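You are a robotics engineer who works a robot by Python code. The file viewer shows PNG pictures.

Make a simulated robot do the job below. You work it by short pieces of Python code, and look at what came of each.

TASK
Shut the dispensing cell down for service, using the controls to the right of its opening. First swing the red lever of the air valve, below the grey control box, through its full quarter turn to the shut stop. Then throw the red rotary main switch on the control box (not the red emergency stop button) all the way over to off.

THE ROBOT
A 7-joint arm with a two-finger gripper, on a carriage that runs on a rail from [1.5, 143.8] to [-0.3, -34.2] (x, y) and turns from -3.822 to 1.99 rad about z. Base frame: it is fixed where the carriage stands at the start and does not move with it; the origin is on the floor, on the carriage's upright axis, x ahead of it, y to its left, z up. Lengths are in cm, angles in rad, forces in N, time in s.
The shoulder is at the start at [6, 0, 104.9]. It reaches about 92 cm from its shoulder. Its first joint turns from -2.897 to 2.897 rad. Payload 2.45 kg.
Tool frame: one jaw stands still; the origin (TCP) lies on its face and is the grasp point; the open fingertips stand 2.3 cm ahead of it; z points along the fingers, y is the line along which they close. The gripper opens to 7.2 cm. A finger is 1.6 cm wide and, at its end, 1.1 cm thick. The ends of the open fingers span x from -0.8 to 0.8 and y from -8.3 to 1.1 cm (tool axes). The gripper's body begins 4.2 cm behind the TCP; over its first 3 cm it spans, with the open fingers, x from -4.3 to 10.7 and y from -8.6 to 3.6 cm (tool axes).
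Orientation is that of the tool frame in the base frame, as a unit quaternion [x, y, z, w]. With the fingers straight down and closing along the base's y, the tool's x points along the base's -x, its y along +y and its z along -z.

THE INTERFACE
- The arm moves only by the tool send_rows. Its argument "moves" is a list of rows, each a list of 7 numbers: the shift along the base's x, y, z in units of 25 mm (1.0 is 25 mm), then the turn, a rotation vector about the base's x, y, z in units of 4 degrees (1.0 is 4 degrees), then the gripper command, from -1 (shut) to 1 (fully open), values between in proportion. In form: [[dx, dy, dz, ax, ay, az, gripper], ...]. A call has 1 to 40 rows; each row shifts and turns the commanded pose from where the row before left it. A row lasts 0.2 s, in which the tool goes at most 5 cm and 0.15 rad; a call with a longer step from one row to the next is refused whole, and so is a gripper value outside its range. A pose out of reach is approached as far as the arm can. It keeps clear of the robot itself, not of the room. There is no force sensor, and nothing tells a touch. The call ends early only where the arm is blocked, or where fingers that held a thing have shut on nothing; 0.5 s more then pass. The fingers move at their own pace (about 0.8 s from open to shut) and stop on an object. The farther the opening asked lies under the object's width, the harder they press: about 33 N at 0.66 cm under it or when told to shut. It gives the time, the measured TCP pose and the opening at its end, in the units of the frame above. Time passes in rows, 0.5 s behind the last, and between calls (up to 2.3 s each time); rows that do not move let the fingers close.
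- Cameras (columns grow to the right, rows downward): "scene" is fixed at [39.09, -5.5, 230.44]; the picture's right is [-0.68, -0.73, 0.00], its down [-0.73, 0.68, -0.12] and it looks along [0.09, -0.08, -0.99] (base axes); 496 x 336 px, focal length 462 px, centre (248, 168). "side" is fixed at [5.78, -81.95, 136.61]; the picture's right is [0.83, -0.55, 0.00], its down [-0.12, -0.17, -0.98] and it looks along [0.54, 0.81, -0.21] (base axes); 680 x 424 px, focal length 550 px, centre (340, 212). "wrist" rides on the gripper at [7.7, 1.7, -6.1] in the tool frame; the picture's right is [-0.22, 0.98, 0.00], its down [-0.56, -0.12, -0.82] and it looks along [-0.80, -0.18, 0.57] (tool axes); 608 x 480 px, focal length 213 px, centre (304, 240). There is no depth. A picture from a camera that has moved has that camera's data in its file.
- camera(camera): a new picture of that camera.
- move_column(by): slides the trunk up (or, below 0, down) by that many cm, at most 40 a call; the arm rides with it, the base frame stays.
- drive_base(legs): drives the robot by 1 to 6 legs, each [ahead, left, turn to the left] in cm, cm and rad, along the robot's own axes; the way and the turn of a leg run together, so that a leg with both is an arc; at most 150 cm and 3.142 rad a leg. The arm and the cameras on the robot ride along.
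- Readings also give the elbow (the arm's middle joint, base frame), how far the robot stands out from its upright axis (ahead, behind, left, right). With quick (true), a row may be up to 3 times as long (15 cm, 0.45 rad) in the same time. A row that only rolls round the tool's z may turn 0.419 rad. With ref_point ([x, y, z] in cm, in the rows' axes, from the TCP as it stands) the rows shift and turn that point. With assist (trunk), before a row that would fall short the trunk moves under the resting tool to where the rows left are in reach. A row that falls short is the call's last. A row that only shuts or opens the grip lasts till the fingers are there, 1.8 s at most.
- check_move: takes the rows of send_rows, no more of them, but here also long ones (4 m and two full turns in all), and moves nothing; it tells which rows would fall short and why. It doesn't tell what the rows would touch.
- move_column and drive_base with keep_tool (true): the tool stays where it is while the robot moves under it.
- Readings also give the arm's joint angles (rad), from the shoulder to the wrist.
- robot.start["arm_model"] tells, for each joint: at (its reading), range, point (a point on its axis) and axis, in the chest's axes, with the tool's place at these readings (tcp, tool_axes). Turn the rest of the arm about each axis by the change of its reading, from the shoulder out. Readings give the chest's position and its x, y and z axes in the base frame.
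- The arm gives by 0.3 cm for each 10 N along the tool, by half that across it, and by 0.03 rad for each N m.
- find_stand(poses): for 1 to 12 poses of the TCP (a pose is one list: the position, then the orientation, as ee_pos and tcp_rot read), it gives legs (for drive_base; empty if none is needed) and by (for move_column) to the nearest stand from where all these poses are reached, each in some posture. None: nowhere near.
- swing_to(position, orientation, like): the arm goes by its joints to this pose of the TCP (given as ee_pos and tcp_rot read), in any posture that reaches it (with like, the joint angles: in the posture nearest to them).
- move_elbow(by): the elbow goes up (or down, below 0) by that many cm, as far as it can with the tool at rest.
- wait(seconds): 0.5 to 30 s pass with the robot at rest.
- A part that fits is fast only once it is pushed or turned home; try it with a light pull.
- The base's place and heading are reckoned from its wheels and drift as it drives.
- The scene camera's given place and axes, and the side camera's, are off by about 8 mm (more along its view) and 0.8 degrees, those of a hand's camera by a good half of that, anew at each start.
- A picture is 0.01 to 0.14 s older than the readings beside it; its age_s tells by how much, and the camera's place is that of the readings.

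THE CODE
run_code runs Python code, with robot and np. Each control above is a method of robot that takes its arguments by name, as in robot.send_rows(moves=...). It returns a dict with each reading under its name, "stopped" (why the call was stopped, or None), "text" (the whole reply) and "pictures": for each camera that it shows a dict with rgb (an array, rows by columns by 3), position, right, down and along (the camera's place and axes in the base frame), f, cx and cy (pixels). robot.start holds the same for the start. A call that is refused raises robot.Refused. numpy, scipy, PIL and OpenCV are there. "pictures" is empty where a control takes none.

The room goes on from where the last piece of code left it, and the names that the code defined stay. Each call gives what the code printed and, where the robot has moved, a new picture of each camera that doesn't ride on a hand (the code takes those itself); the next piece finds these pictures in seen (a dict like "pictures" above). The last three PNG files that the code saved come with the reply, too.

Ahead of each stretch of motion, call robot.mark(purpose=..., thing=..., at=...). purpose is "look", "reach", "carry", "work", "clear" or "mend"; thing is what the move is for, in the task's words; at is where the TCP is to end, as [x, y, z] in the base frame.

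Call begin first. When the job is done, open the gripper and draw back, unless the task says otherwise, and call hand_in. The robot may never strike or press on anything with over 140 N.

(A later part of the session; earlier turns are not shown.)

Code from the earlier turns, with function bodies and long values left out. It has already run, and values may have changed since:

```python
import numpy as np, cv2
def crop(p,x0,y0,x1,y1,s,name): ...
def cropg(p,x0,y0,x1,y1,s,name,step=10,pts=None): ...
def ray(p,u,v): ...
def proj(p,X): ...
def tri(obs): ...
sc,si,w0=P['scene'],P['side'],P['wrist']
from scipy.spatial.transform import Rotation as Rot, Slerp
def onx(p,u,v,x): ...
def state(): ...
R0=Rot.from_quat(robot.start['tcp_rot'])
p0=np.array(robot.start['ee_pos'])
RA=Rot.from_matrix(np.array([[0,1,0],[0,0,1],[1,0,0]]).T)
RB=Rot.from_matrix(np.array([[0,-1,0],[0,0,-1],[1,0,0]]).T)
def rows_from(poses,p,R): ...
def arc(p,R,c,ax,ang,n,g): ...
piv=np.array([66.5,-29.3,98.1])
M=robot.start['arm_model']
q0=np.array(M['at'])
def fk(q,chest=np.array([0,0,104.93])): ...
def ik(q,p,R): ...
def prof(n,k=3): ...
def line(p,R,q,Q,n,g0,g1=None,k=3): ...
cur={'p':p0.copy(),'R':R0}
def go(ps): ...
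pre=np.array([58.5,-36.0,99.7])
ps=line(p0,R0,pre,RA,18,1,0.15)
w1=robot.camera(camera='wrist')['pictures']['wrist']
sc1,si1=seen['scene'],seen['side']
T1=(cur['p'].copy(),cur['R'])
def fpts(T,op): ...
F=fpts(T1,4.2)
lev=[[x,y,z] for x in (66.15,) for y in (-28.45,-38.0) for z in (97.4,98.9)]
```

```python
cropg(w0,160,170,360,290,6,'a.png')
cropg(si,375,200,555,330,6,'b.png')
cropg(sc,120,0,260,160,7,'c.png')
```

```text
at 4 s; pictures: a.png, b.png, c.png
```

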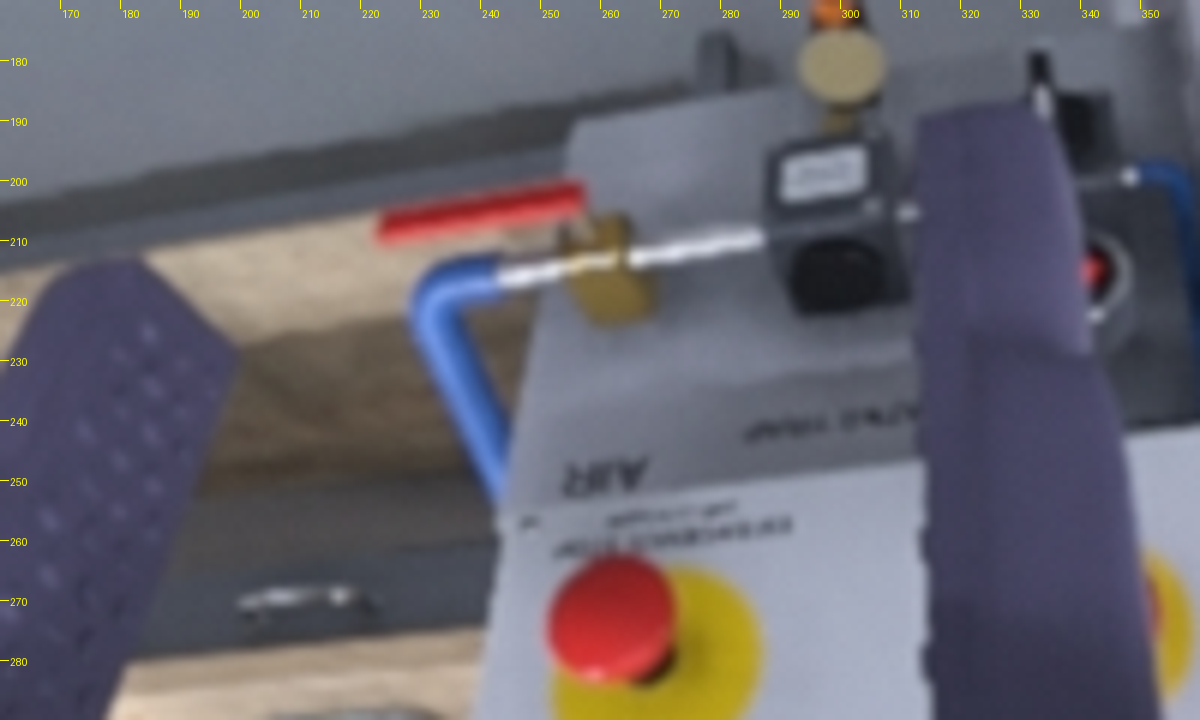

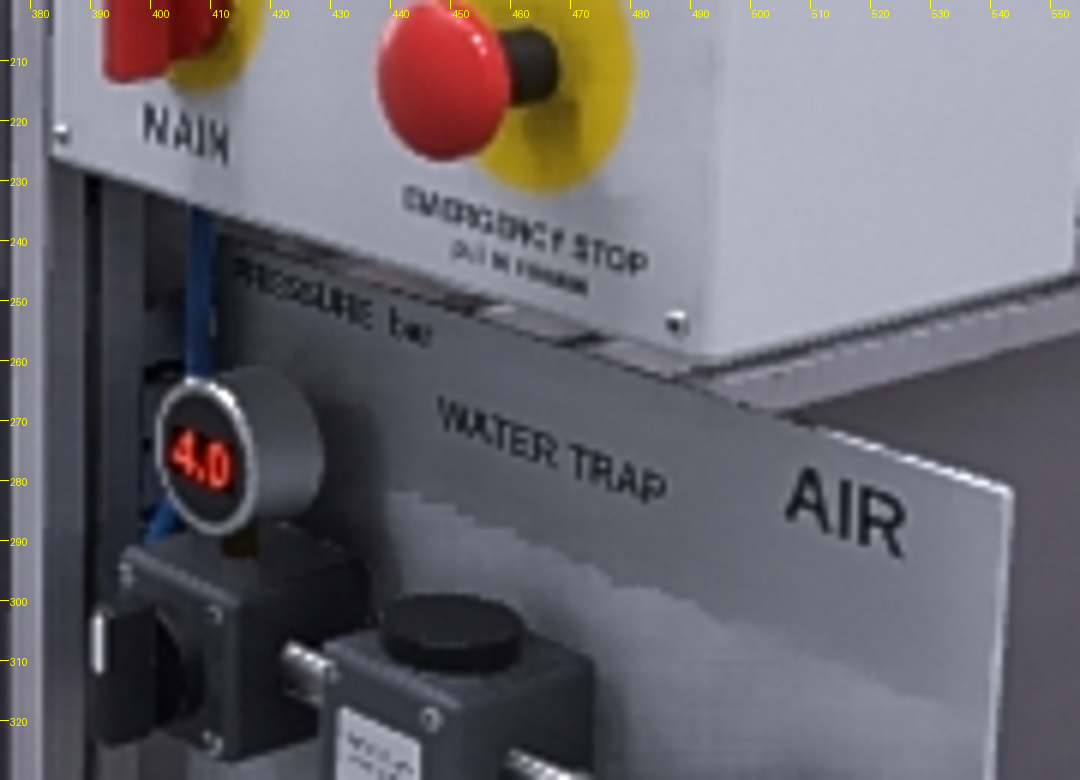

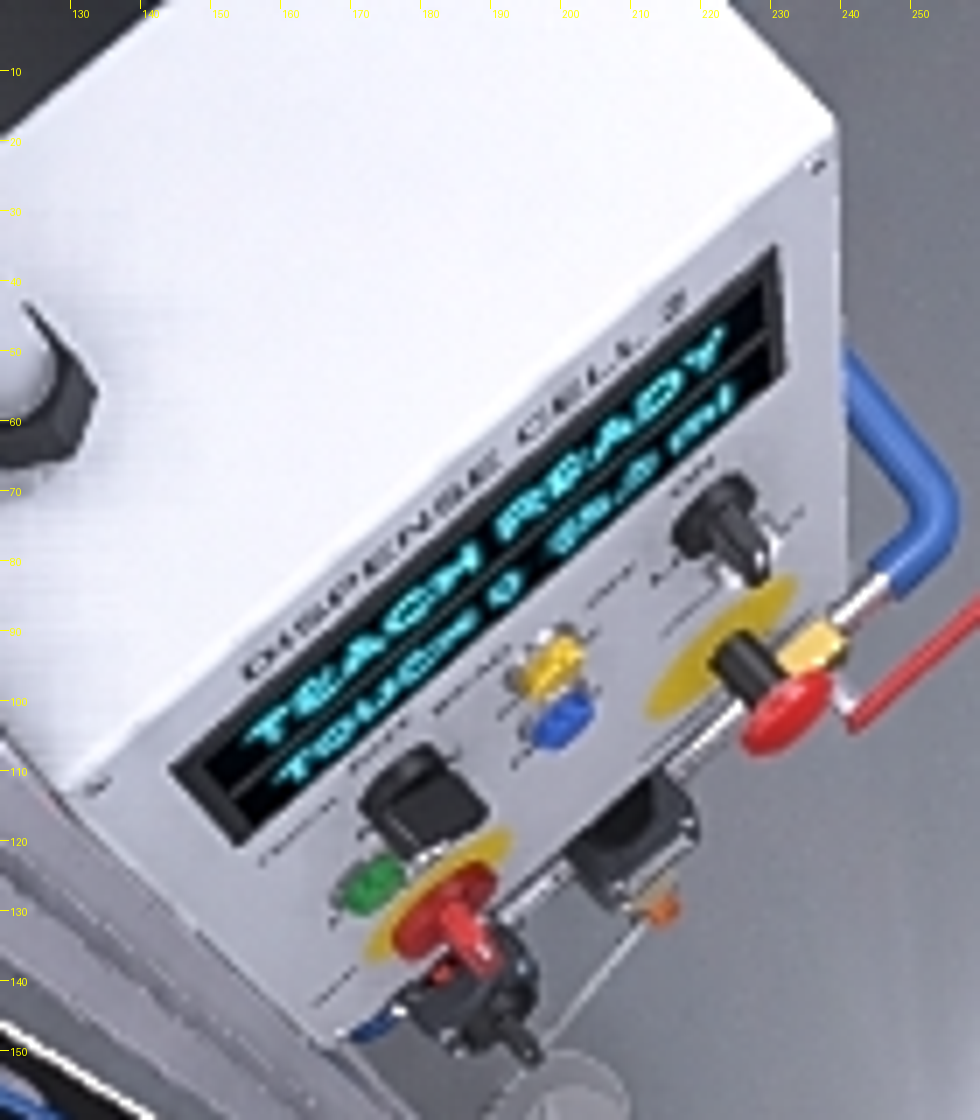

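```python
from scipy.optimize import least_squares
T0=(p0,R0)
def adj(p,d):
    B=np.array([p['right'],p['down'],p['along']]).T
    B2=B@Rot.from_rotvec(d[3:]).as_matrix()
    q=dict(p);q['position']=p['position']+B@d[:3];q['right'],q['down'],q['along']=B2.T
    return q
views={'sc':(sc,0),'si':(si,1),'w0':(w0,2),'w1':(w1,2)}
known=[('w1',T1,[.8,-4.2,2.3],232,203.5,1.5),('w1',T1,[-.8,-4.2,2.3],245.3,221,1.5),('w1',T1,[.8,0,2.3],312.5,189,1.5),
('w0',T0,[.8,-7.18,2.3],183,212.5,1.5),('w0',T0,[-.8,-7.18,2.3],200,229,1.5),
('si',T1,[-.8,0,2.3],500.3,373.8,.7),('si',T1,[-.8,1.1,2.3],501,366.7,1.2),('si',T1,[-.8,-4.2,2.3],498.7,404.2,.7),('si',T1,[.8,-4.2,2.3],490,398.8,.7),
('sc',T1,[-.8,1.1,2.3],270.5,94.7,.6),('sc',T1,[.8,1.1,2.3],266.3,98.3,.6),('sc',T1,[.8,-4.2,2.3],265.7,103.8,.6)]
free={
'tipBot':[('w1',299.5,189.5,1.2),('si',528.3,382.5,.7),('w0',222.3,205.8,.7)],
'tipTop':[('w1',318.8,186.3,1.2),('si',528.8,372.8,.7),('sc',265.6,83.6,.6),('w0',222.3,209.5,1)],
'rootBot':[('w1',238.3,6.5,1.5),('si',476.8,356,.7),('w0',256.8,199.8,.7),('sc',241.8,105.2,.7)],
'rootTop':[('si',477.2,346.8,.7),('w0',257.2,203.5,1),('sc',241.8,104,.7)],
'brassTR':[('w1',304,48.5,2),('si',502.5,344.5,.8),('sc',241.5,91.5,.7)],
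'plateTR':[('w1',459,39,2),('si',543,281,.7)],
'plateBR':[('w1',156,126,1.5),('w0',255.5,190,.8)],
'estop':[('sc',232.5,101.7,.6),('si',448.8,213.2,.6),('w0',261.8,273,.6)],
'estopY':[('sc',223,92.3,.6),('si',462.3,208.6,.8),('w0',269.5,282,.8)],
'orange':[('sc',214.7,130,.6),('si',439.3,388.8,.6),('w0',298.5,171,.6)],
'screwBR':[('si',487.8,254,.6),('w0',248,257.3,.6)],
'screwBL':[('si',385.2,222.5,.6),('w0',368,243.5,.6),('sc',168.7,147.5,.8)],
'holder':[('sc',185,178.8,.8),('si',356,360.5,.6),('w0',362,137.5,.8)],
'blue':[('sc',200.5,103,.6),('si',430.7,145.3,.6)],
'green':[('sc',173.3,126.3,.6),('si',398,141.7,.6)],
'dispBL':[('sc',154,121,.7),('si',391.5,73.5,.7)],
'dispBR':[('sc',232,53.5,.7),('si',487,69,.7)],
'dispTL':[('sc',144.5,110,.7),('si',392,19.5,.7)],
'swY':[('sc',182.5,127.8,.6),('si',407,195.8,.8)],
'swTop':[('sc',189,136,.7),('si',393.5,184.5,.7)],
'hose':[('sc',246.5,83,.8),('si',521.5,358,1),('w0',243,215.5,1)],
}
def bundle():
    names=list(free)
    X0=np.array([tri([(views[v][0],a,b) for v,a,b,s in free[n]])[0] for n in names])
    def res(x):
        D=x[:18].reshape(3,6); X=dict(zip(names,x[19:].reshape(-1,3)))
        V={k:adj(p,D[i]) for k,(p,i) in views.items()}
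        r=[x[18]/0.1]
        for i,s in enumerate([1,1,.55]): r+=list(D[i]/(s*np.array([.6,.6,1.0,.011,.011,.011])))
        for v,T,l,a,b,s in known: r+=list((proj(V[v],T[0]+T[1].apply(np.array(l)+[0,0,x[18]]))-[a,b])/s)
        for n in names:
            for v,a,b,s in free[n]: r+=list((proj(V[v],X[n])-[a,b])/s)
        for a,b in [('tipBot','rootBot'),('tipTop','rootTop'),('screwBR','screwBL'),('dispBL','dispBR')]: r.append((X[a][2]-X[b][2])/.05)
        for a,b in [('tipBot','tipTop'),('rootBot','rootTop'),('dispBL','dispTL'),('plateTR','plateBR')]: r+=list((X[a][:2]-X[b][:2])/.05)
        return np.array(r)
    s=least_squares(res,np.r_[np.zeros(19),X0.ravel()],loss='soft_l1',f_scale=1.5)
    D=s.x[:18].reshape(3,6);X=dict(zip(names,s.x[19:].reshape(-1,3)))
    sd=np.sqrt(np.diag(np.linalg.inv(s.jac.T@s.jac)))[19:].reshape(-1,3)
    V={k:adj(p,D[i]) for k,(p,i) in views.items()}
    print(s.cost,D,s.x[18])
    for v,T,l,a,b,_ in known: print(v,l,(proj(V[v],T[0]+T[1].apply(np.array(l)+[0,0,s.x[18]]))-[a,b]).round(1))
    for n,e in zip(names,sd): print(n,X[n].round(2),e.round(2),[(v,*(proj(V[v],X[n])-[a,b]).round(1).tolist()) for v,a,b,_ in free[n]])
    return D,X,V
D,X,V=bundle()
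```

```text
19.151161855219094 [[ 0.44   0.143  0.871 -0.     0.01  -0.007]
 [-0.176 -0.316  0.818 -0.002 -0.003  0.008]
 [-0.42  -0.371  0.204  0.    -0.012  0.002]] -0.010076781336972531
w1 [0.8, -4.2, 2.3] [-0.6 -1.2]
w1 [-0.8, -4.2, 2.3] [-0.2  0.6]
w1 [0.8, 0, 2.3] [-2.2 -0.6]
w0 [0.8, -7.18, 2.3] [2.3 0.3]
w0 [-0.8, -7.18, 2.3] [2.8 0.9]
si [-0.8, 0, 2.3] [0.1 1.5]
si [-0.8, 1.1, 2.3] [-0.1  1. ]
si [-0.8, -4.2, 2.3] [-0.1 -0.5]
si [0.8, -4.2, 2.3] [-0.5 -0.5]
sc [-0.8, 1.1, 2.3] [-0.1  0.3]
sc [0.8, 1.1, 2.3] [0.  0.4]
sc [0.8, -4.2, 2.3] [-0.3 -0.2]
tipBot [ 64.58 -38.35  98.33] [0.11 0.07 0.07] [('w1', -0.2, 0.4), ('si', -0.1, -0.4), ('w0', 0.3, -0.3)]
tipTop [ 64.57 -38.34  99.73] [0.1  0.07 0.08] [('w1', -0.3, 0.1), ('si', -0.0, -0.2), ('sc', -0.2, -0.5), ('w0', -1.0, 0.0)]
rootBot [ 64.62 -29.12  98.33] [0.13 0.08 0.07] [('w1', -0.2, -0.4), ('si', 0.1, -0.2), ('w0', -0.0, -0.2), ('sc', 0.1, -0.0)]
rootTop [ 64.62 -29.1   99.74] [0.13 0.08 0.09] [('si', 0.1, 0.2), ('w0', -1.2, 0.3), ('sc', 0.0, -0.1)]
brassTR [ 67.32 -31.47 100.31] [0.16 0.09 0.1 ] [('w1', 0.3, -0.3), ('si', -0.1, 0.2), ('sc', 0.1, -0.2)]
plateTR [ 71.73 -34.43 110.13] [0.15 0.09 0.13] [('w1', 0.9, 1.3), ('si', 0.1, 0.2)]
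plateBR [ 71.72 -34.45  86.17] [0.16 0.1  0.2 ] [('w1', -0.9, -1.0), ('w0', -0.3, 0.7)]
estop [ 62.63 -24.28 119.51] [0.15 0.12 0.14] [('sc', 0.1, -0.1), ('si', -0.0, -0.1), ('w0', 0.1, -0.1)]
estopY [ 65.79 -24.01 119.81] [0.17 0.14 0.16] [('sc', 0.1, 0.4), ('si', 0.6, -0.4), ('w0', 0.1, -0.3)]
orange [ 66.64 -19.37  87.62] [0.19 0.14 0.18] [('sc', -0.1, -0.1), ('si', -0.1, 0.0), ('w0', -0.1, 0.0)]
screwBR [ 65.67 -29.3  113.99] [0.16 0.12 0.13] [('si', -0.0, -0.0), ('w0', -0.0, 0.1)]
screwBL [ 65.85  -5.27 114.  ] [0.22 0.15 0.14] [('si', 0.2, 0.1), ('w0', 0.2, -0.0), ('sc', 0.3, 0.1)]
holder [61.35 -2.35 87.12] [0.25 0.2  0.23] [('sc', 0.3, 0.2), ('si', -0.1, 0.1), ('w0', 0.2, 0.5)]
blue [ 65.25 -17.23 128.74] [0.2  0.18 0.2 ] [('sc', -0.0, -0.1), ('si', -0.1, 0.0)]
green [ 65.32  -9.19 128.77] [0.23 0.2  0.21] [('sc', 0.0, 0.1), ('si', 0.1, -0.0)]
dispBL [ 65.78  -6.7  139.9 ] [0.27 0.23 0.24] [('sc', -0.1, 0.1), ('si', 0.1, 0.4)]
dispBR [ 65.7  -27.52 139.88] [0.21 0.2  0.24] [('sc', 0.0, -0.2), ('si', -0.1, -0.3)]
dispTL [ 65.78  -6.7  148.58] [0.27 0.23 0.29] [('sc', 0.1, 0.2), ('si', 0.2, -0.1)]
swY [ 65.97 -10.93 119.72] [0.22 0.19 0.21] [('sc', -0.0, -0.1), ('si', -0.1, 0.0)]
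swTop [ 63.06 -10.76 121.91] [0.23 0.21 0.2 ] [('sc', -0.1, -0.9), ('si', -0.5, 0.1)]
hose [ 68.26 -34.35  99.17] [0.2  0.15 0.18] [('sc', 0.2, 0.6), ('si', 0.6, -0.3), ('w0', 0.3, -0.4)]
at 4 s; pictures: none, as the robot has not moved
```

```python
for uv in [(486,337.3),(502.8,344.5),(502.8,358),(492,346),(495,348.3)]: print(uv,onx(V['si'],*uv,67.3))
for uv in [(485,348.8),(488.5,351)]: print(uv,onx(V['si'],*uv,65.8))
def onz(p,u,v,z):
    o,d=ray(p,u,v); return (o+d*(z-o[2])/d[2]).round(2)
for uv in [(239.5,98.3),(241.2,100.7),(263.8,81.5),(265.6,83.6),(249,85.8),(244,80)]: print(uv,onz(V['sc'],*uv,99.4))
for uv in [(252.5,207),(264,205.2),(258.5,209.5)]: print(uv,onx(V['w0'],*uv,67.3))
for uv in [(268,100),(301,100),(297,100),(250,45),(287,45)]: print(uv,onx(V['w1'],*uv,64.7),onx(V['w1'],*uv,65.2))
cropg(w0,235,190,285,230,20,'a.png')
```

```text
(486, 337.3) [ 67.3  -28.34 100.29]
(502.8, 344.5) [ 67.3  -31.56 100.39]
(502.8, 358) [ 67.3  -31.7   98.29]
(492, 346) [ 67.3  -29.57  99.36]
(495, 348.3) [ 67.3  -30.16  99.22]
(485, 348.8) [ 65.8  -29.56  99.31]
(488.5, 351) [ 65.8  -30.24  99.23]
(239.5, 98.3) [ 66.38 -29.79  99.4 ]
(241.2, 100.7) [ 65.52 -29.68  99.4 ]
(263.8, 81.5) [ 65.32 -38.41  99.4 ]
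(265.6, 83.6) [ 64.5  -38.37  99.4 ]
(249, 85.8) [ 67.27 -34.35  99.4 ]
(244, 80) [ 69.53 -34.45  99.4 ]
(252.5, 207) [ 67.3  -31.54  97.79]
(264, 205.2) [ 67.3  -28.37  97.84]
(258.5, 209.5) [ 67.3  -29.71  99.04]
(268, 100) [ 64.7  -32.4   98.24] [ 65.2  -32.57  98.12]
(301, 100) [ 64.7  -32.78  99.85] [ 65.2  -32.97  99.79]
(297, 100) [ 64.7  -32.73  99.65] [ 65.2  -32.92  99.59]
(250, 45) [ 64.7  -30.26  98.26] [ 65.2  -30.35  98.14]
(287, 45) [ 64.7  -30.62  99.78] [ 65.2  -30.72  99.72]
at 4 s; pictures: a.png
```

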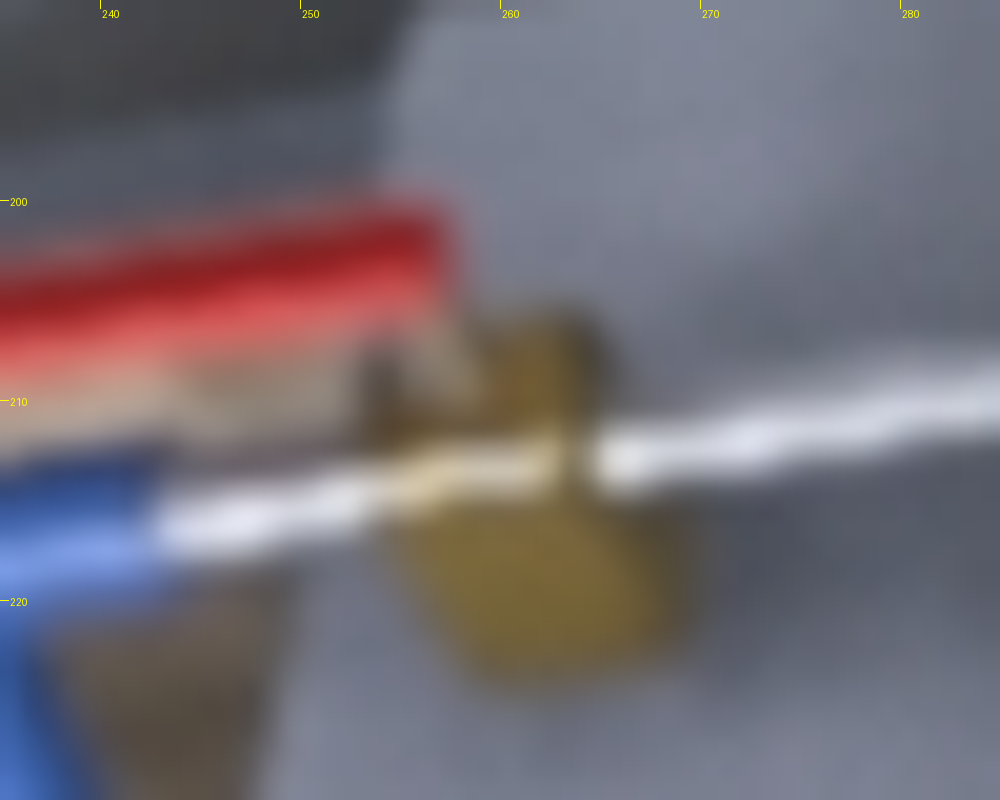

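```python
piv=np.array([64.9,-29.92,99.0])
gr=np.array([64.0,-36.3,99.8])
robot.mark(purpose='reach',thing='red lever of the air valve',at=gr.tolist())
ps=[([59.6,-36.05,100.1],RA,.1),([61.3,-36.2,100.35],RA,0),([63.0,-36.3,100.35],RA,-.1),([63.9,-36.3,100.15],RA,-.2),(gr,RA,-.3),(gr,RA,-1)]
r=go(ps)
w2=robot.camera(camera='wrist')['pictures']['wrist']
cropg(w2,0,0,608,480,2,'a.png',step=50)
s2=robot.camera(camera='side')['pictures']['side']
cropg(s2,440,310,580,424,7,'b.png')
```

```text
t: 6.5
ee_pos: [64.04, -36.21, 99.76]
tcp_rot: [0.499, 0.501, 0.501, 0.5]
opening: 1.56
joint angles: [0.895, 0.939, 0.232, 1.707, 1.915, 1.285, -1.682]
elbow: [28.32, -26.8, 125.82]
joints allow a turn about the tool's z of: [6.109, -1.396]
trunk travel left (down, up): [-53.2, 5.8]
robot x, y, heading: [-0.15, 0.09, 0.001]
stands out: [66.4, 22.8, 165.0, 55.3]
chest position: [0.06, -0.03, 104.9]
chest axes: [[1.0, 0.0, -0.0005], [0.0, 1.0, 0.0003], [0.0005, -0.0003, 1.0]]
aim [ 64.  -36.3  99.8] [0.5 0.5 0.5 0.5]
at 7 s; pictures: scene, side, a.png, b.png
```

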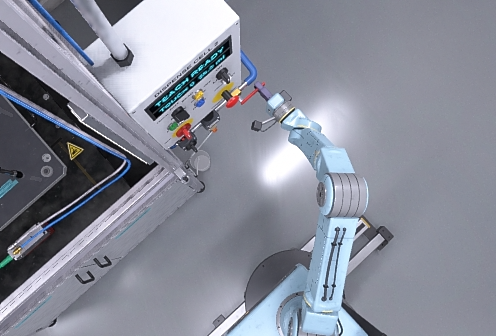

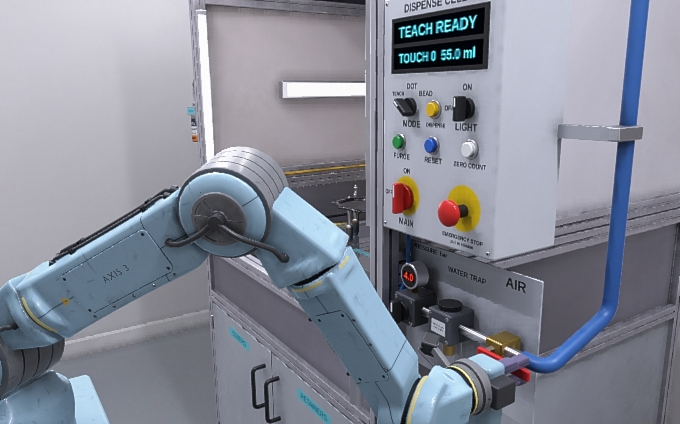

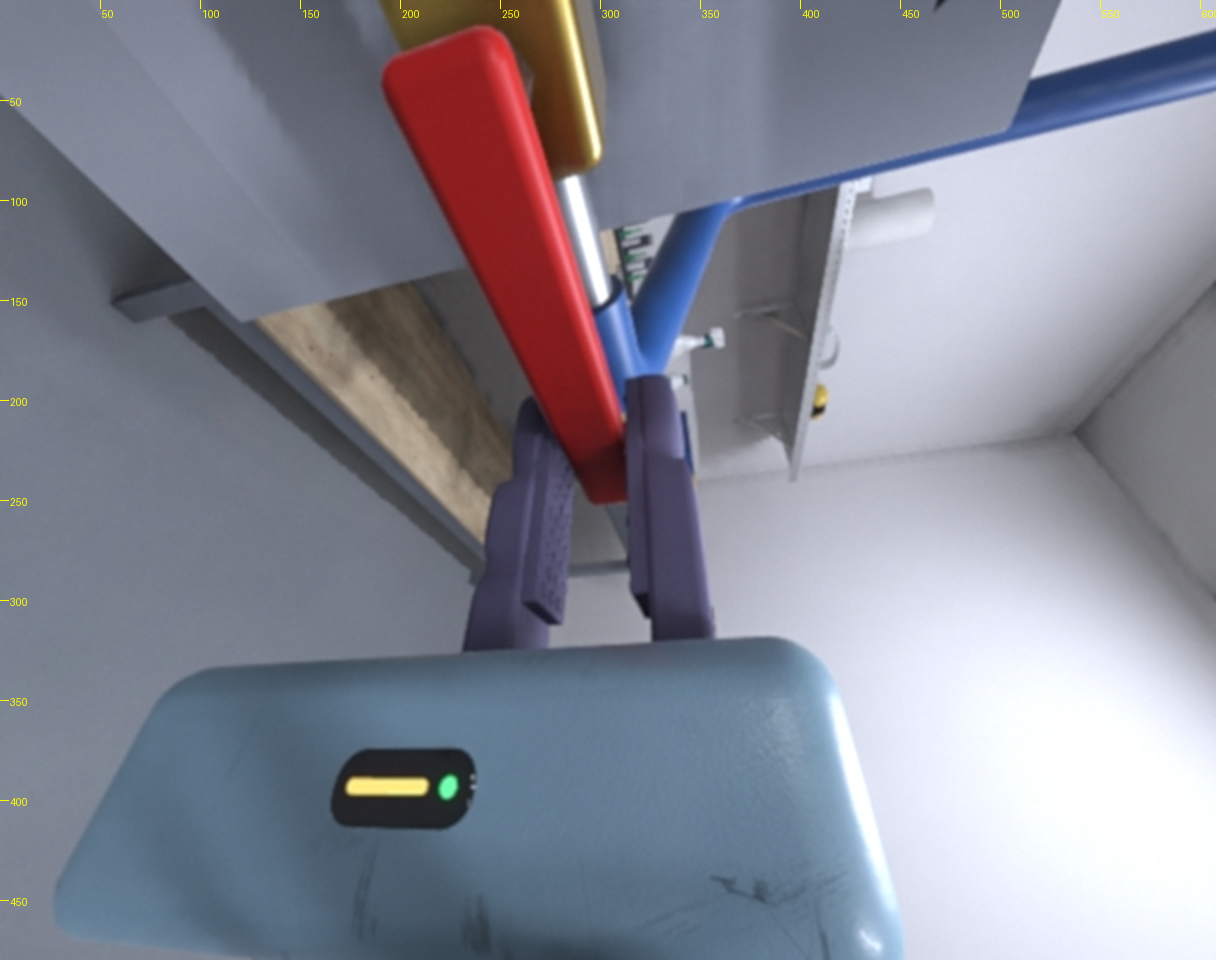

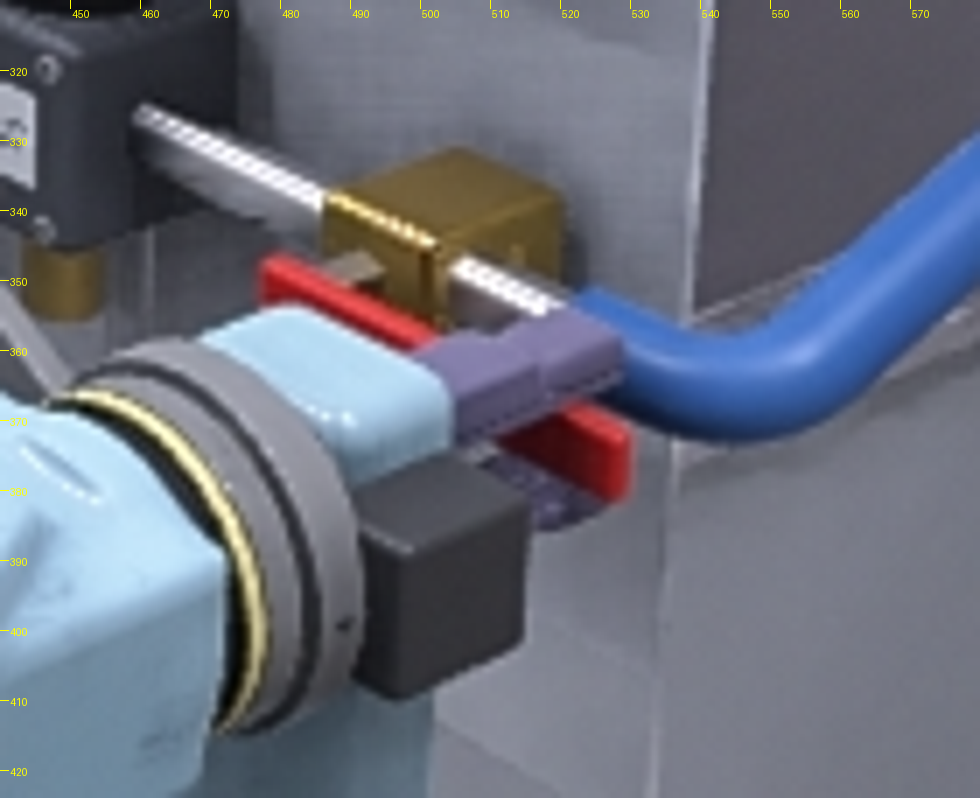

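```python
T2=(cur['p'].copy(),cur['R'])
def at_ang(a): 
    Dd=Rot.from_rotvec([np.radians(a),0,0]); return piv+Dd.apply(gr-piv),Dd*RA
def rep():
    d=cur['p']-piv; d0=gr-piv
    print('pos angle',(np.degrees(np.arctan2(d[2],d[1])-np.arctan2(d0[2],d0[1])))%360,'radius',np.hypot(d[1],d[2]),np.hypot(d0[1],d0[2]),'rot',np.degrees((cur['R']*RA.inv()).as_rotvec()))
robot.mark(purpose='work',thing='red lever of the air valve',at=at_ang(90)[0].tolist())
cur['p'],cur['R']=at_ang(0)
r=go([(*at_ang(a),-1) for a in (3,7)])
rep()
w3=robot.camera(camera='wrist')['pictures']['wrist']
cropg(w3,0,0,608,480,2,'a.png',step=50)
s2=robot.camera(camera='side')['pictures']['side']
cropg(s2,440,310,580,424,7,'b.png')
```

```text
t: 7.3
ee_pos: [64.06, -36.27, 99.17]
tcp_rot: [0.525, 0.473, 0.527, 0.472]
opening: 1.56
joint angles: [0.904, 0.955, 0.243, 1.702, 1.911, 1.281, -1.585]
elbow: [28.63, -27.01, 125.36]
joints allow a turn about the tool's z of: [5.934, -1.571]
trunk travel left (down, up): [-53.2, 5.8]
robot x, y, heading: [-0.15, 0.09, 0.001]
stands out: [66.4, 22.8, 165.0, 55.3]
chest position: [0.03, 0.01, 104.92]
chest axes: [[1.0, 0.0001, -0.0002], [-0.0001, 1.0, 0.0], [0.0002, 0.0, 1.0]]
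aim [ 64.    -36.35   99.017] [0.53  0.469 0.53  0.469]
pos angle 5.613584745212925 radius 6.352275182956105 6.429961119633612 rot [ 6.134 -0.057  0.172]
at 7 s; pictures: scene, side, a.png, b.png
```

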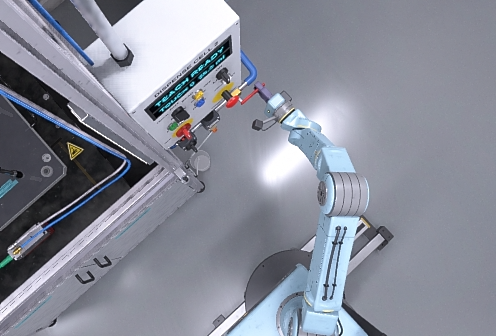

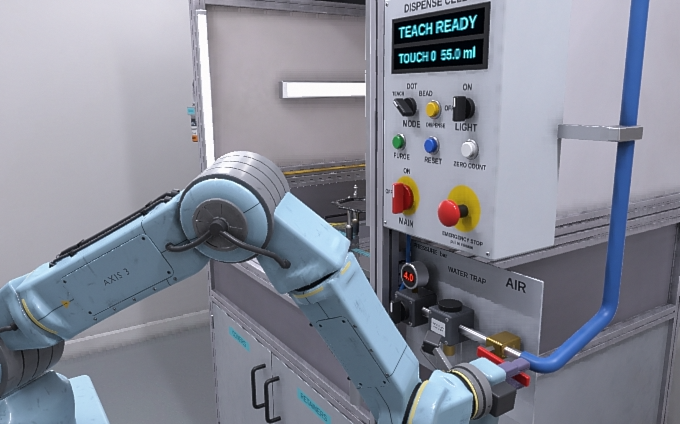

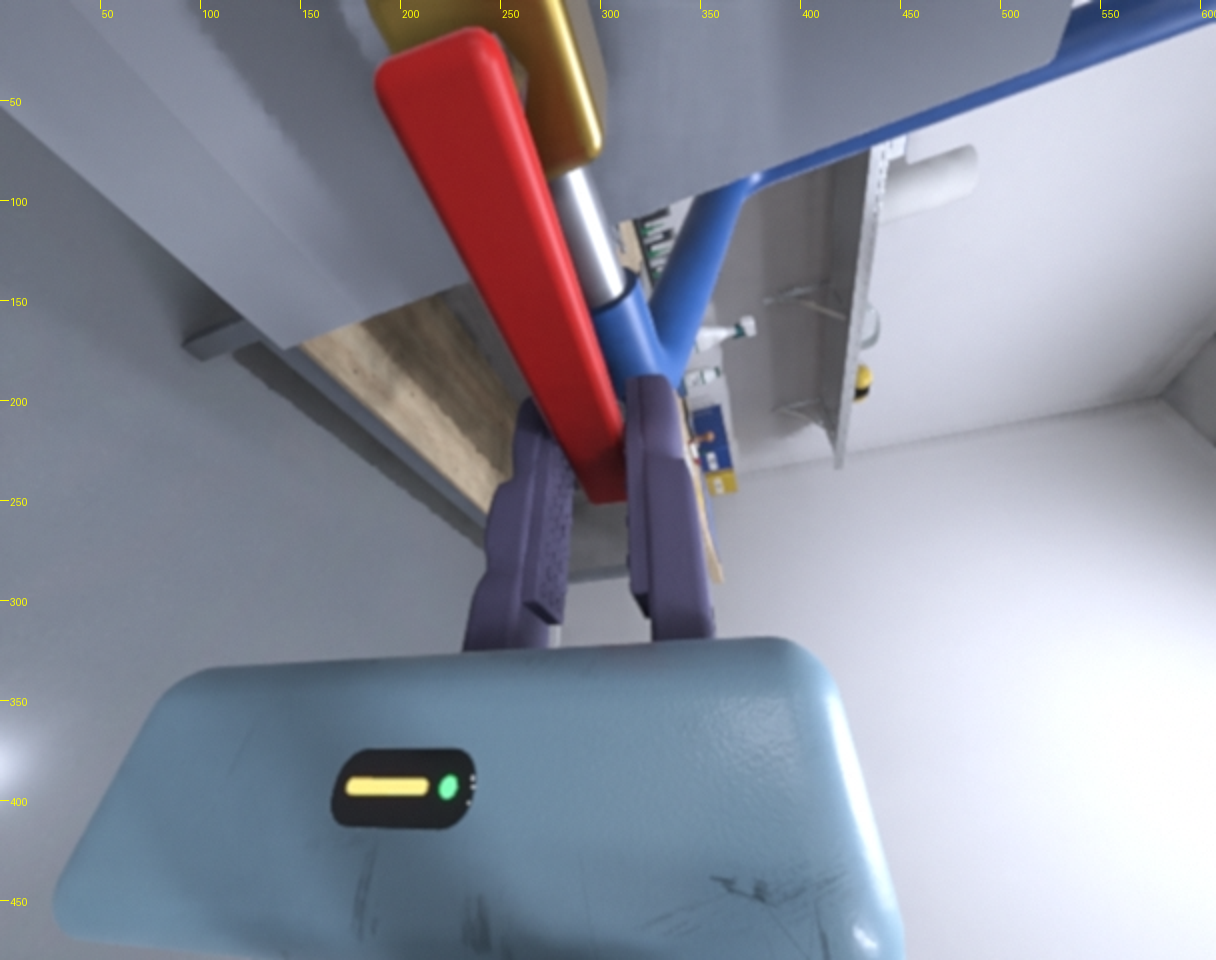

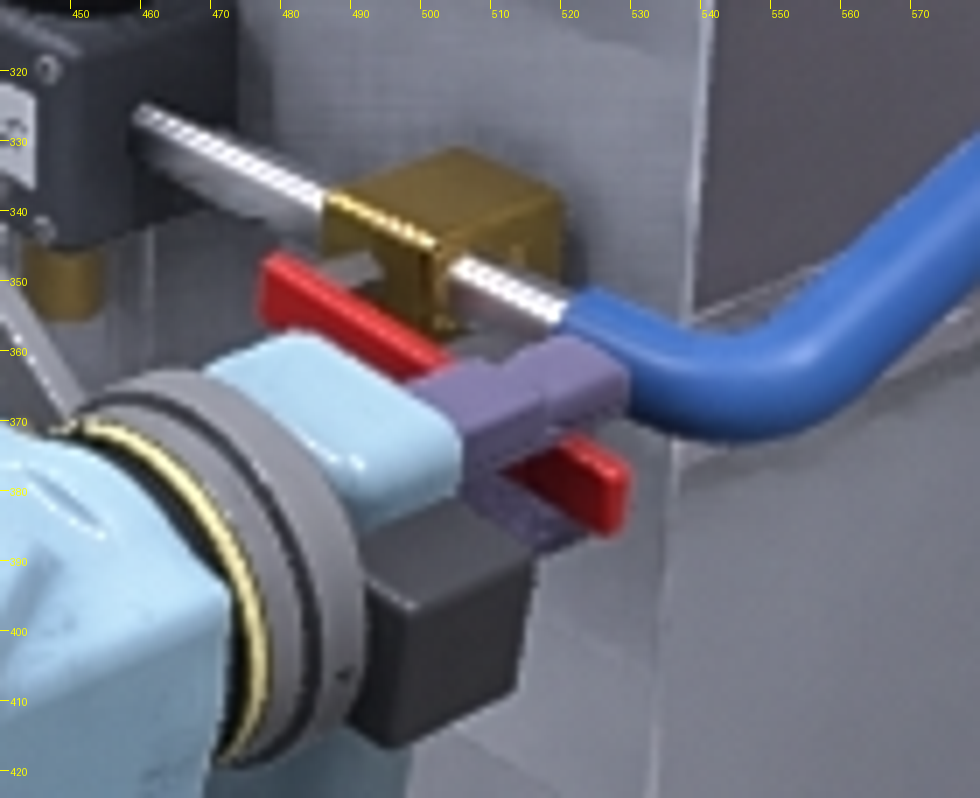

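```python
cur['p'],cur['R']=at_ang(7)
angs=[11,17,24,31,38,45,52,59,66,73,79,84,88,90.5,92.5]
r=go([(*at_ang(a),-1) for a in angs])
rep()
w4=robot.camera(camera='wrist')['pictures']['wrist']
cropg(w4,0,0,608,480,2,'a.png',step=50)
s2=robot.camera(camera='side')['pictures']['side']
cropg(s2,380,250,580,424,5,'b.png')
```

```text
t: 10.6
ee_pos: [64.05, -30.62, 92.61]
tcp_rot: [0.707, -0.008, 0.707, -0.004]
opening: 1.53
joint angles: [1.0, 1.11, 0.492, 1.805, 2.0, 1.26, -0.454]
elbow: [27.71, -31.09, 119.96]
joints allow a turn about the tool's z of: [4.712, -2.793]
trunk travel left (down, up): [-53.2, 5.8]
robot x, y, heading: [-0.15, 0.08, 0.001]
stands out: [66.4, 22.8, 165.0, 55.3]
chest position: [0.05, -0.03, 104.91]
chest axes: [[1.0, -0.0002, -0.0005], [0.0002, 1.0, 0.0002], [0.0005, -0.0002, 1.0]]
aim [ 64.    -30.441  92.591] [ 0.707 -0.015  0.707 -0.015]
pos angle 90.89551588436206 radius 6.428226816160115 6.429961119633612 rot [90.972 -0.255 -0.255]
at 11 s; pictures: scene, side, a.png, b.png
```

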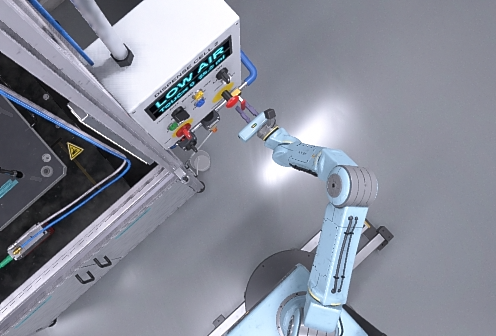

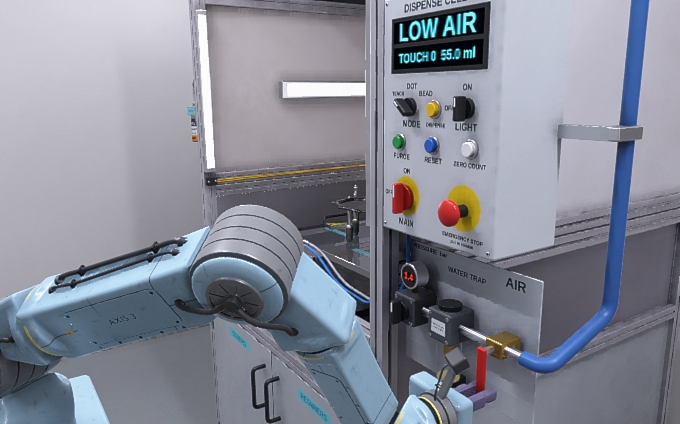

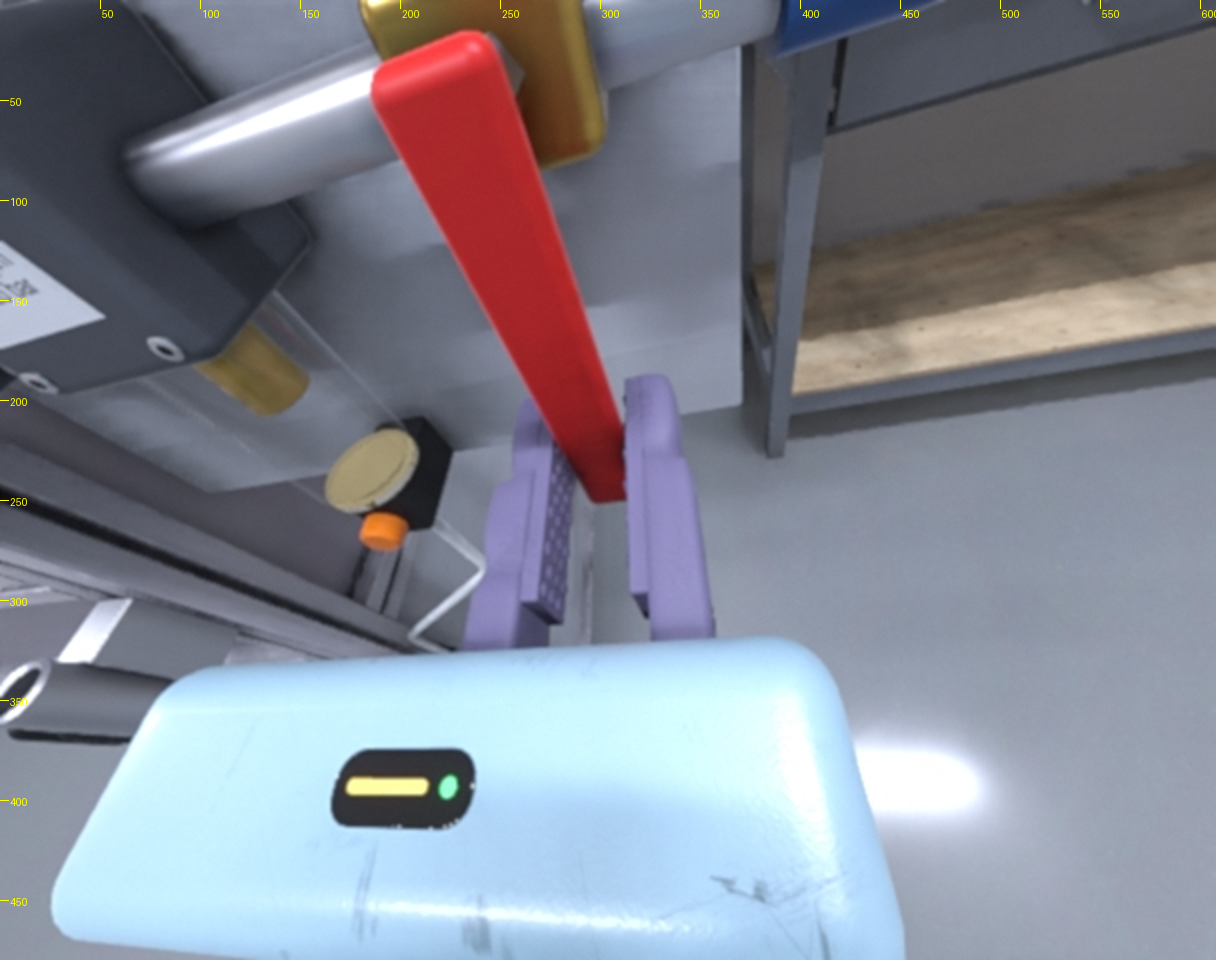

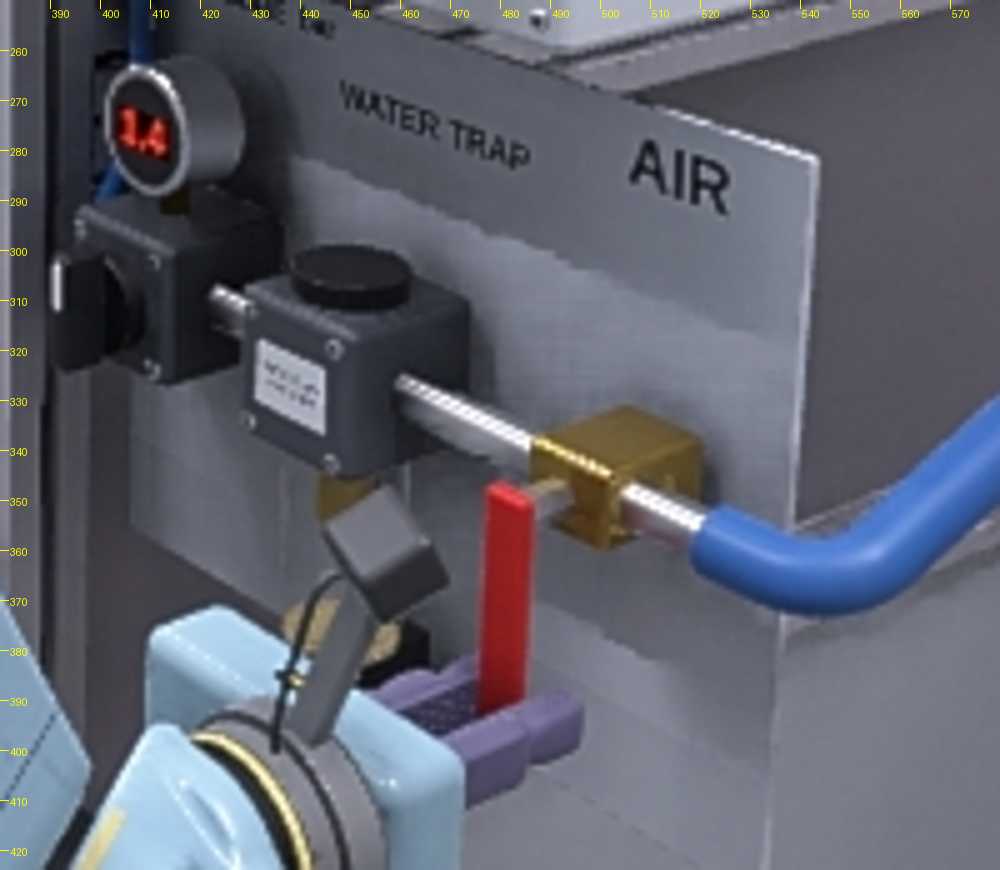

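```python
def lever_angle(w,v0=60,v1=190):
    p=adj(w,D[2]); im=w['rgb'].astype(float)
    red=im[...,0]-np.maximum(im[...,1],im[...,2])*1.6
    L=[];Rr=[]
    for v in range(v0,v1):
        row=red[v]; m=np.median(row[row>30]) if (row>30).any() else None
        if m is None: continue
        idx=np.where(row>10)[0]; idx=idx[(idx>170)&(idx<330)]
        a,b=idx.min(),idx.max()
        ua=a-(row[a]-10)/(row[a]-row[a-1])+.5; ub=b+(row[b]-10)/(row[b]-row[b+1])+.5
        for u,l in((ua,L),(ub,Rr)):
            o,d=ray(p,u,v+.5); l.append(o+d*(64.8-o[0])/d[0])
    out=[]
    for l in (L,Rr):
        l=np.array(l)[:,1:]; c=l.mean(0); d=np.linalg.svd(l-c)[2][0]
        if d@(l[-1]-l[0])<0:d=-d
        out.append((round(float(np.degrees(np.arctan2(-d[1],-d[0]))),2),c.round(2)))
    return out
for w in (w1,w2,w3,w4): print(lever_angle(w,60,180))
```

```text
[(0.1, array([-33.69,  98.23])), (-0.4, array([-34.04,  99.72]))]
[(0.09, array([-31.06,  98.25])), (6.15, array([-31.45,  99.94]))]
[(5.62, array([-30.93,  98.  ])), (11.52, array([-31.52,  99.68]))]
[(89.63, array([-29.13,  97.88])), (94.27, array([-30.77,  97.46]))]
at 11 s; pictures: none, as the robot has not moved
```

```python
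cur['p'],cur['R']=at_ang(92.5)
r=go([(*at_ang(a),-1) for a in (94.7,)])
rep()
w5=robot.camera(camera='wrist')['pictures']['wrist']
print(lever_angle(w5,60,180))
```

```text
t: 11.2
ee_pos: [64.05, -30.65, 92.6]
tcp_rot: [0.705, -0.023, 0.708, -0.017]
opening: 1.59
joint angles: [1.004, 1.114, 0.499, 1.806, 2.002, 1.262, -0.426]
elbow: [27.78, -30.96, 119.69]
joints allow a turn about the tool's z of: [4.712, -2.793]
trunk travel left (down, up): [-53.2, 5.8]
robot x, y, heading: [-0.15, 0.08, 0.001]
stands out: [66.4, 22.8, 165.0, 55.3]
chest position: [0.02, -0.13, 104.87]
chest axes: [[1.0, -0.0005, -0.0005], [0.0005, 1.0, 0.0007], [0.0005, -0.0007, 1.0]]
aim [ 64.    -30.195  92.576] [ 0.707 -0.029  0.707 -0.029]
pos angle 90.63994411412392 radius 6.441498272917572 6.429961119633612 rot [93.242 -0.578 -0.193]
[(89.73, array([-29.05,  97.98])), (96.69, array([-30.73,  97.49]))]
at 11 s; pictures: scene, side
```

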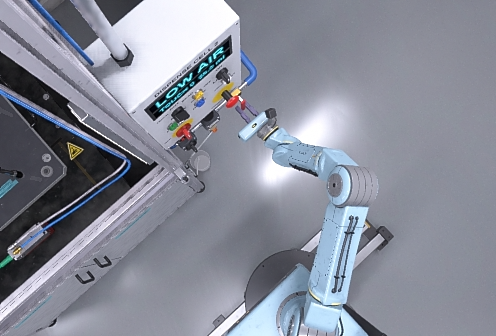

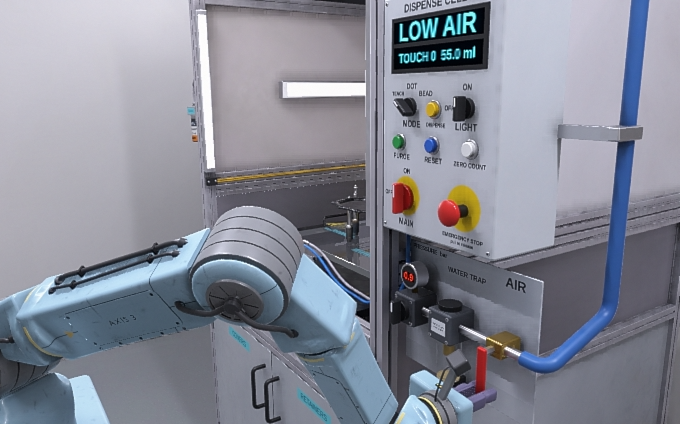

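```python
RU=Rot.from_rotvec([np.pi/2,0,0])*RA
cur['p'],cur['R']=at_ang(94.7)
a,A=at_ang(94.7)
ps1=[(a,A,0.0),(np.array([63.8,-31.1,92.6]),RU,0.0),(np.array([62.6,-31.3,92.6]),RU,0.0),(np.array([60.6,-31.3,92.7]),RU,0.0)]
presw=np.array([57.0,-12.3,119.7])
def bez(c,n,k=3):
    c=np.array(c,float);t=np.linspace(0,1,400)[:,None]
    B=(1-t)**3*c[0]+3*(1-t)**2*t*c[1]+3*(1-t)*t*t*c[2]+t**3*c[3]
    s=np.r_[0,np.cumsum(np.linalg.norm(np.diff(B,axis=0),axis=1))];s/=s[-1]
    return [np.array([np.interp(u,s,B[:,i]) for i in range(3)]) for u in prof(n,k)]
ps2=[(p,RU,0.0) for p in bez([ps1[-1][0],[54.5,-30.5,94],[53.5,-13.5,118],presw],11)]
print(robot.check_move(moves=rows_from(ps1+ps2,cur['p'],cur['R']))['text'])
print(np.array([p for p,_,_ in ps2]))
robot.mark(purpose='clear',thing='red lever of the air valve',at=ps1[-1][0].tolist())
r=go(ps1)
if r['stopped'] is None and r['opening']>3:
    cur['p'],cur['R']=ps1[-1][:2]
    robot.mark(purpose='reach',thing='red rotary main switch',at=[62.3,-11.5,119.7])
    r=go(ps2)
T6=(cur['p'].copy(),cur['R'])
w6=robot.camera(camera='wrist')['pictures']['wrist']
cropg(w6,0,0,608,480,2,'a.png',step=50)
```

```text
every row is in reach
[[ 59.484 -30.952  93.222]
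 [ 58.016 -29.75   94.958]
 [ 56.724 -27.655  97.951]
 [ 55.92  -25.472 101.055]
 [ 55.402 -23.257 104.197]
 [ 55.099 -21.027 107.357]
 [ 54.992 -18.789 110.525]
 [ 55.105 -16.55  113.692]
 [ 55.542 -14.325 116.837]
 [ 56.236 -12.889 118.867]
 [ 57.    -12.3   119.7  ]]
t: 13.2
ee_pos: [60.61, -31.37, 92.81]
tcp_rot: [0.706, 0.0, 0.708, 0.002]
opening: 3.6
joint angles: [1.07, 1.091, 0.49, 1.885, 1.93, 1.307, -0.499]
elbow: [25.81, -32.14, 120.73]
joints allow a turn about the tool's z of: [4.712, -2.618]
trunk travel left (down, up): [-53.2, 5.8]
robot x, y, heading: [-0.15, 0.09, 0.001]
stands out: [62.9, 22.8, 165.0, 55.3]
chest position: [0.08, 0.02, 104.88]
chest axes: [[1.0, 0.0, -0.0001], [0.0, 1.0, 0.0001], [0.0001, -0.0001, 1.0]]
aim [ 60.6 -31.3  92.7] [0.707 0.    0.707 0.   ]
t: 15.9
ee_pos: [56.93, -12.32, 119.46]
tcp_rot: [0.706, 0.001, 0.708, 0.001]
opening: 3.6
joint angles: [0.976, 0.291, 0.721, 2.288, 2.51, 1.075, -0.278]
elbow: [16.07, -10.41, 142.87]
joints allow a turn about the tool's z of: [3.84, -2.793]
trunk travel left (down, up): [-53.2, 5.8]
robot x, y, heading: [-0.15, 0.09, 0.001]
stands out: [59.3, 22.8, 165.0, 55.3]
chest position: [0.06, 0.02, 104.93]
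chest axes: [[1.0, 0.0, 0.0001], [0.0, 1.0, 0.0], [-0.0001, 0.0, 1.0]]
aim [ 57.  -12.3 119.7] [0.707 0.    0.707 0.   ]
at 16 s; pictures: scene, side, a.png
```

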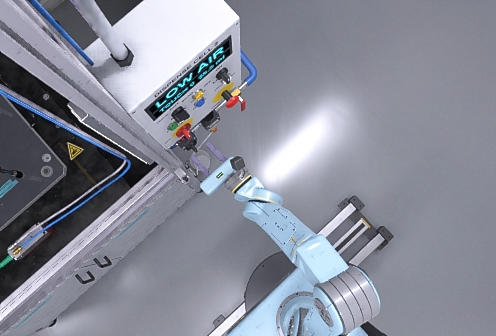

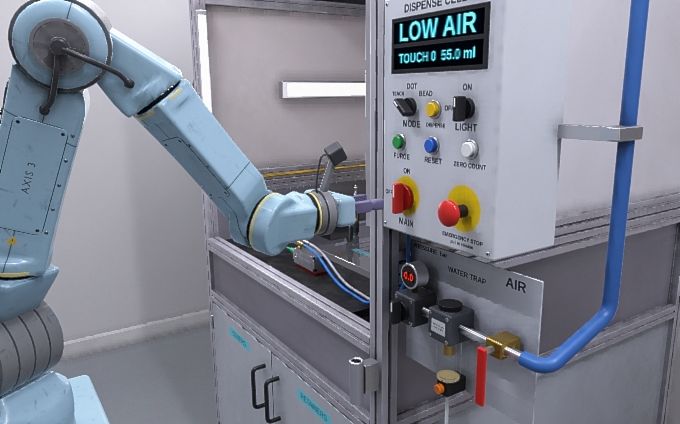

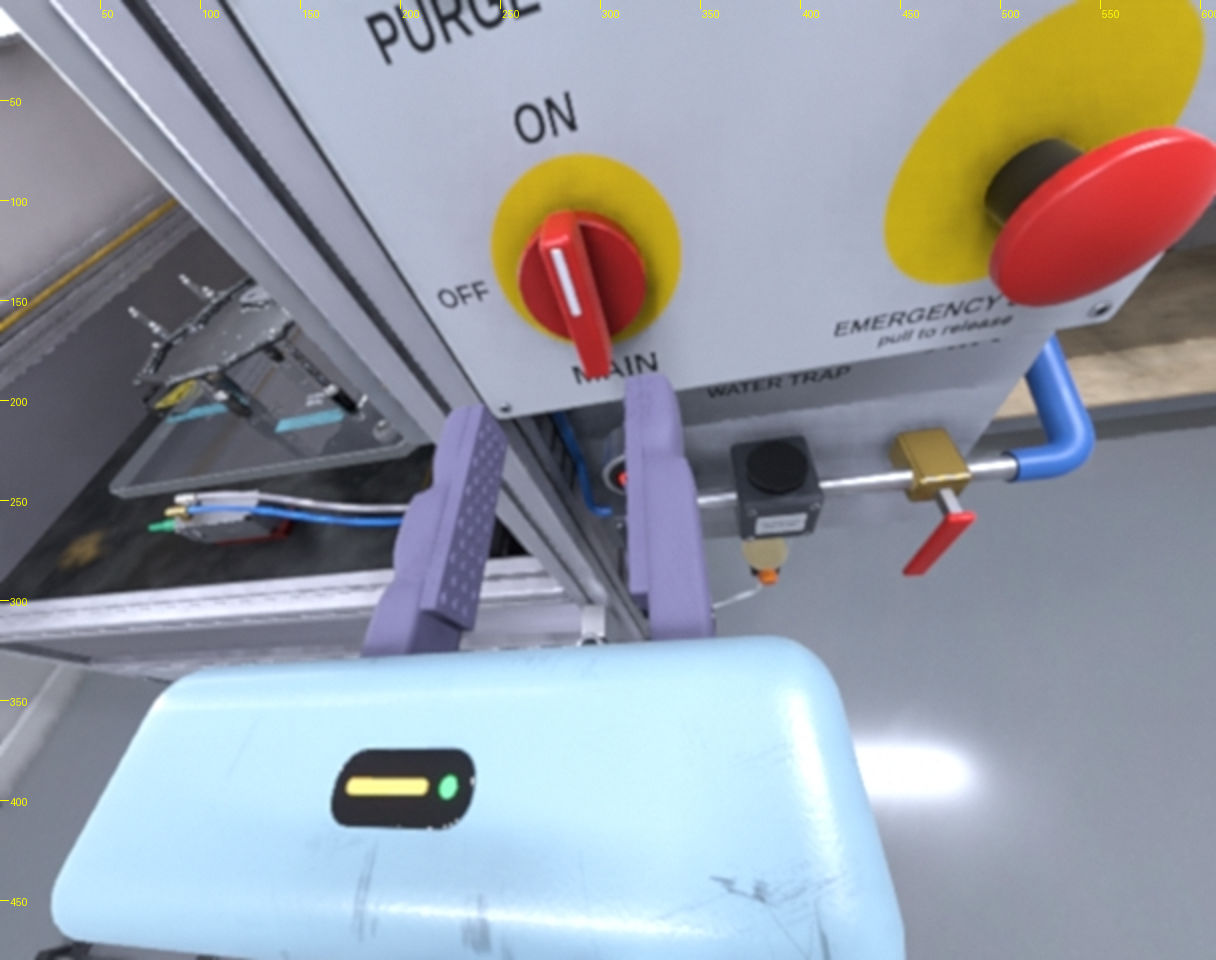

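```python
cropg(w6,235,65,355,205,8,'a.png')
cropg(w6,350,130,570,310,5,'b.png')
cropg(seen['side'],345,165,435,235,11,'c.png',pts=[proj(V['si'],f) for f in fpts(T6,3.6)])
p6=adj(w6,D[2])
im=w6['rgb'].astype(float)
yl=((im[...,0]+im[...,1])/2-im[...,2]>70)&(im[...,1]>100)
yl[:,:235]=0;yl[:,355:]=0;yl[200:]=0
cs,_=cv2.findContours(yl.astype(np.uint8),cv2.RETR_EXTERNAL,cv2.CHAIN_APPROX_NONE)
pts=np.vstack([c[:,0] for c in cs]); hull=cv2.convexHull(pts)[:,0]+.5
hull=hull[hull[:,1]<160]
for x in (65.6,65.85,66.1):
    Q=np.array([onx(p6,u,v,x)[1:] for u,v in hull])
    s=least_squares(lambda c:np.linalg.norm(Q-c[:2],axis=1)-c[2],[-11,119.7,3]);print(x,s.x,np.abs(s.fun).max())
```

```text
65.6 [-11.098 120.038   3.181] 0.029026724309617613
65.85 [-11.054 119.911   3.237] 0.028753884296810472
66.1 [-11.012 119.783   3.292] 0.03236735328427365
at 16 s; pictures: a.png, b.png, c.png
```

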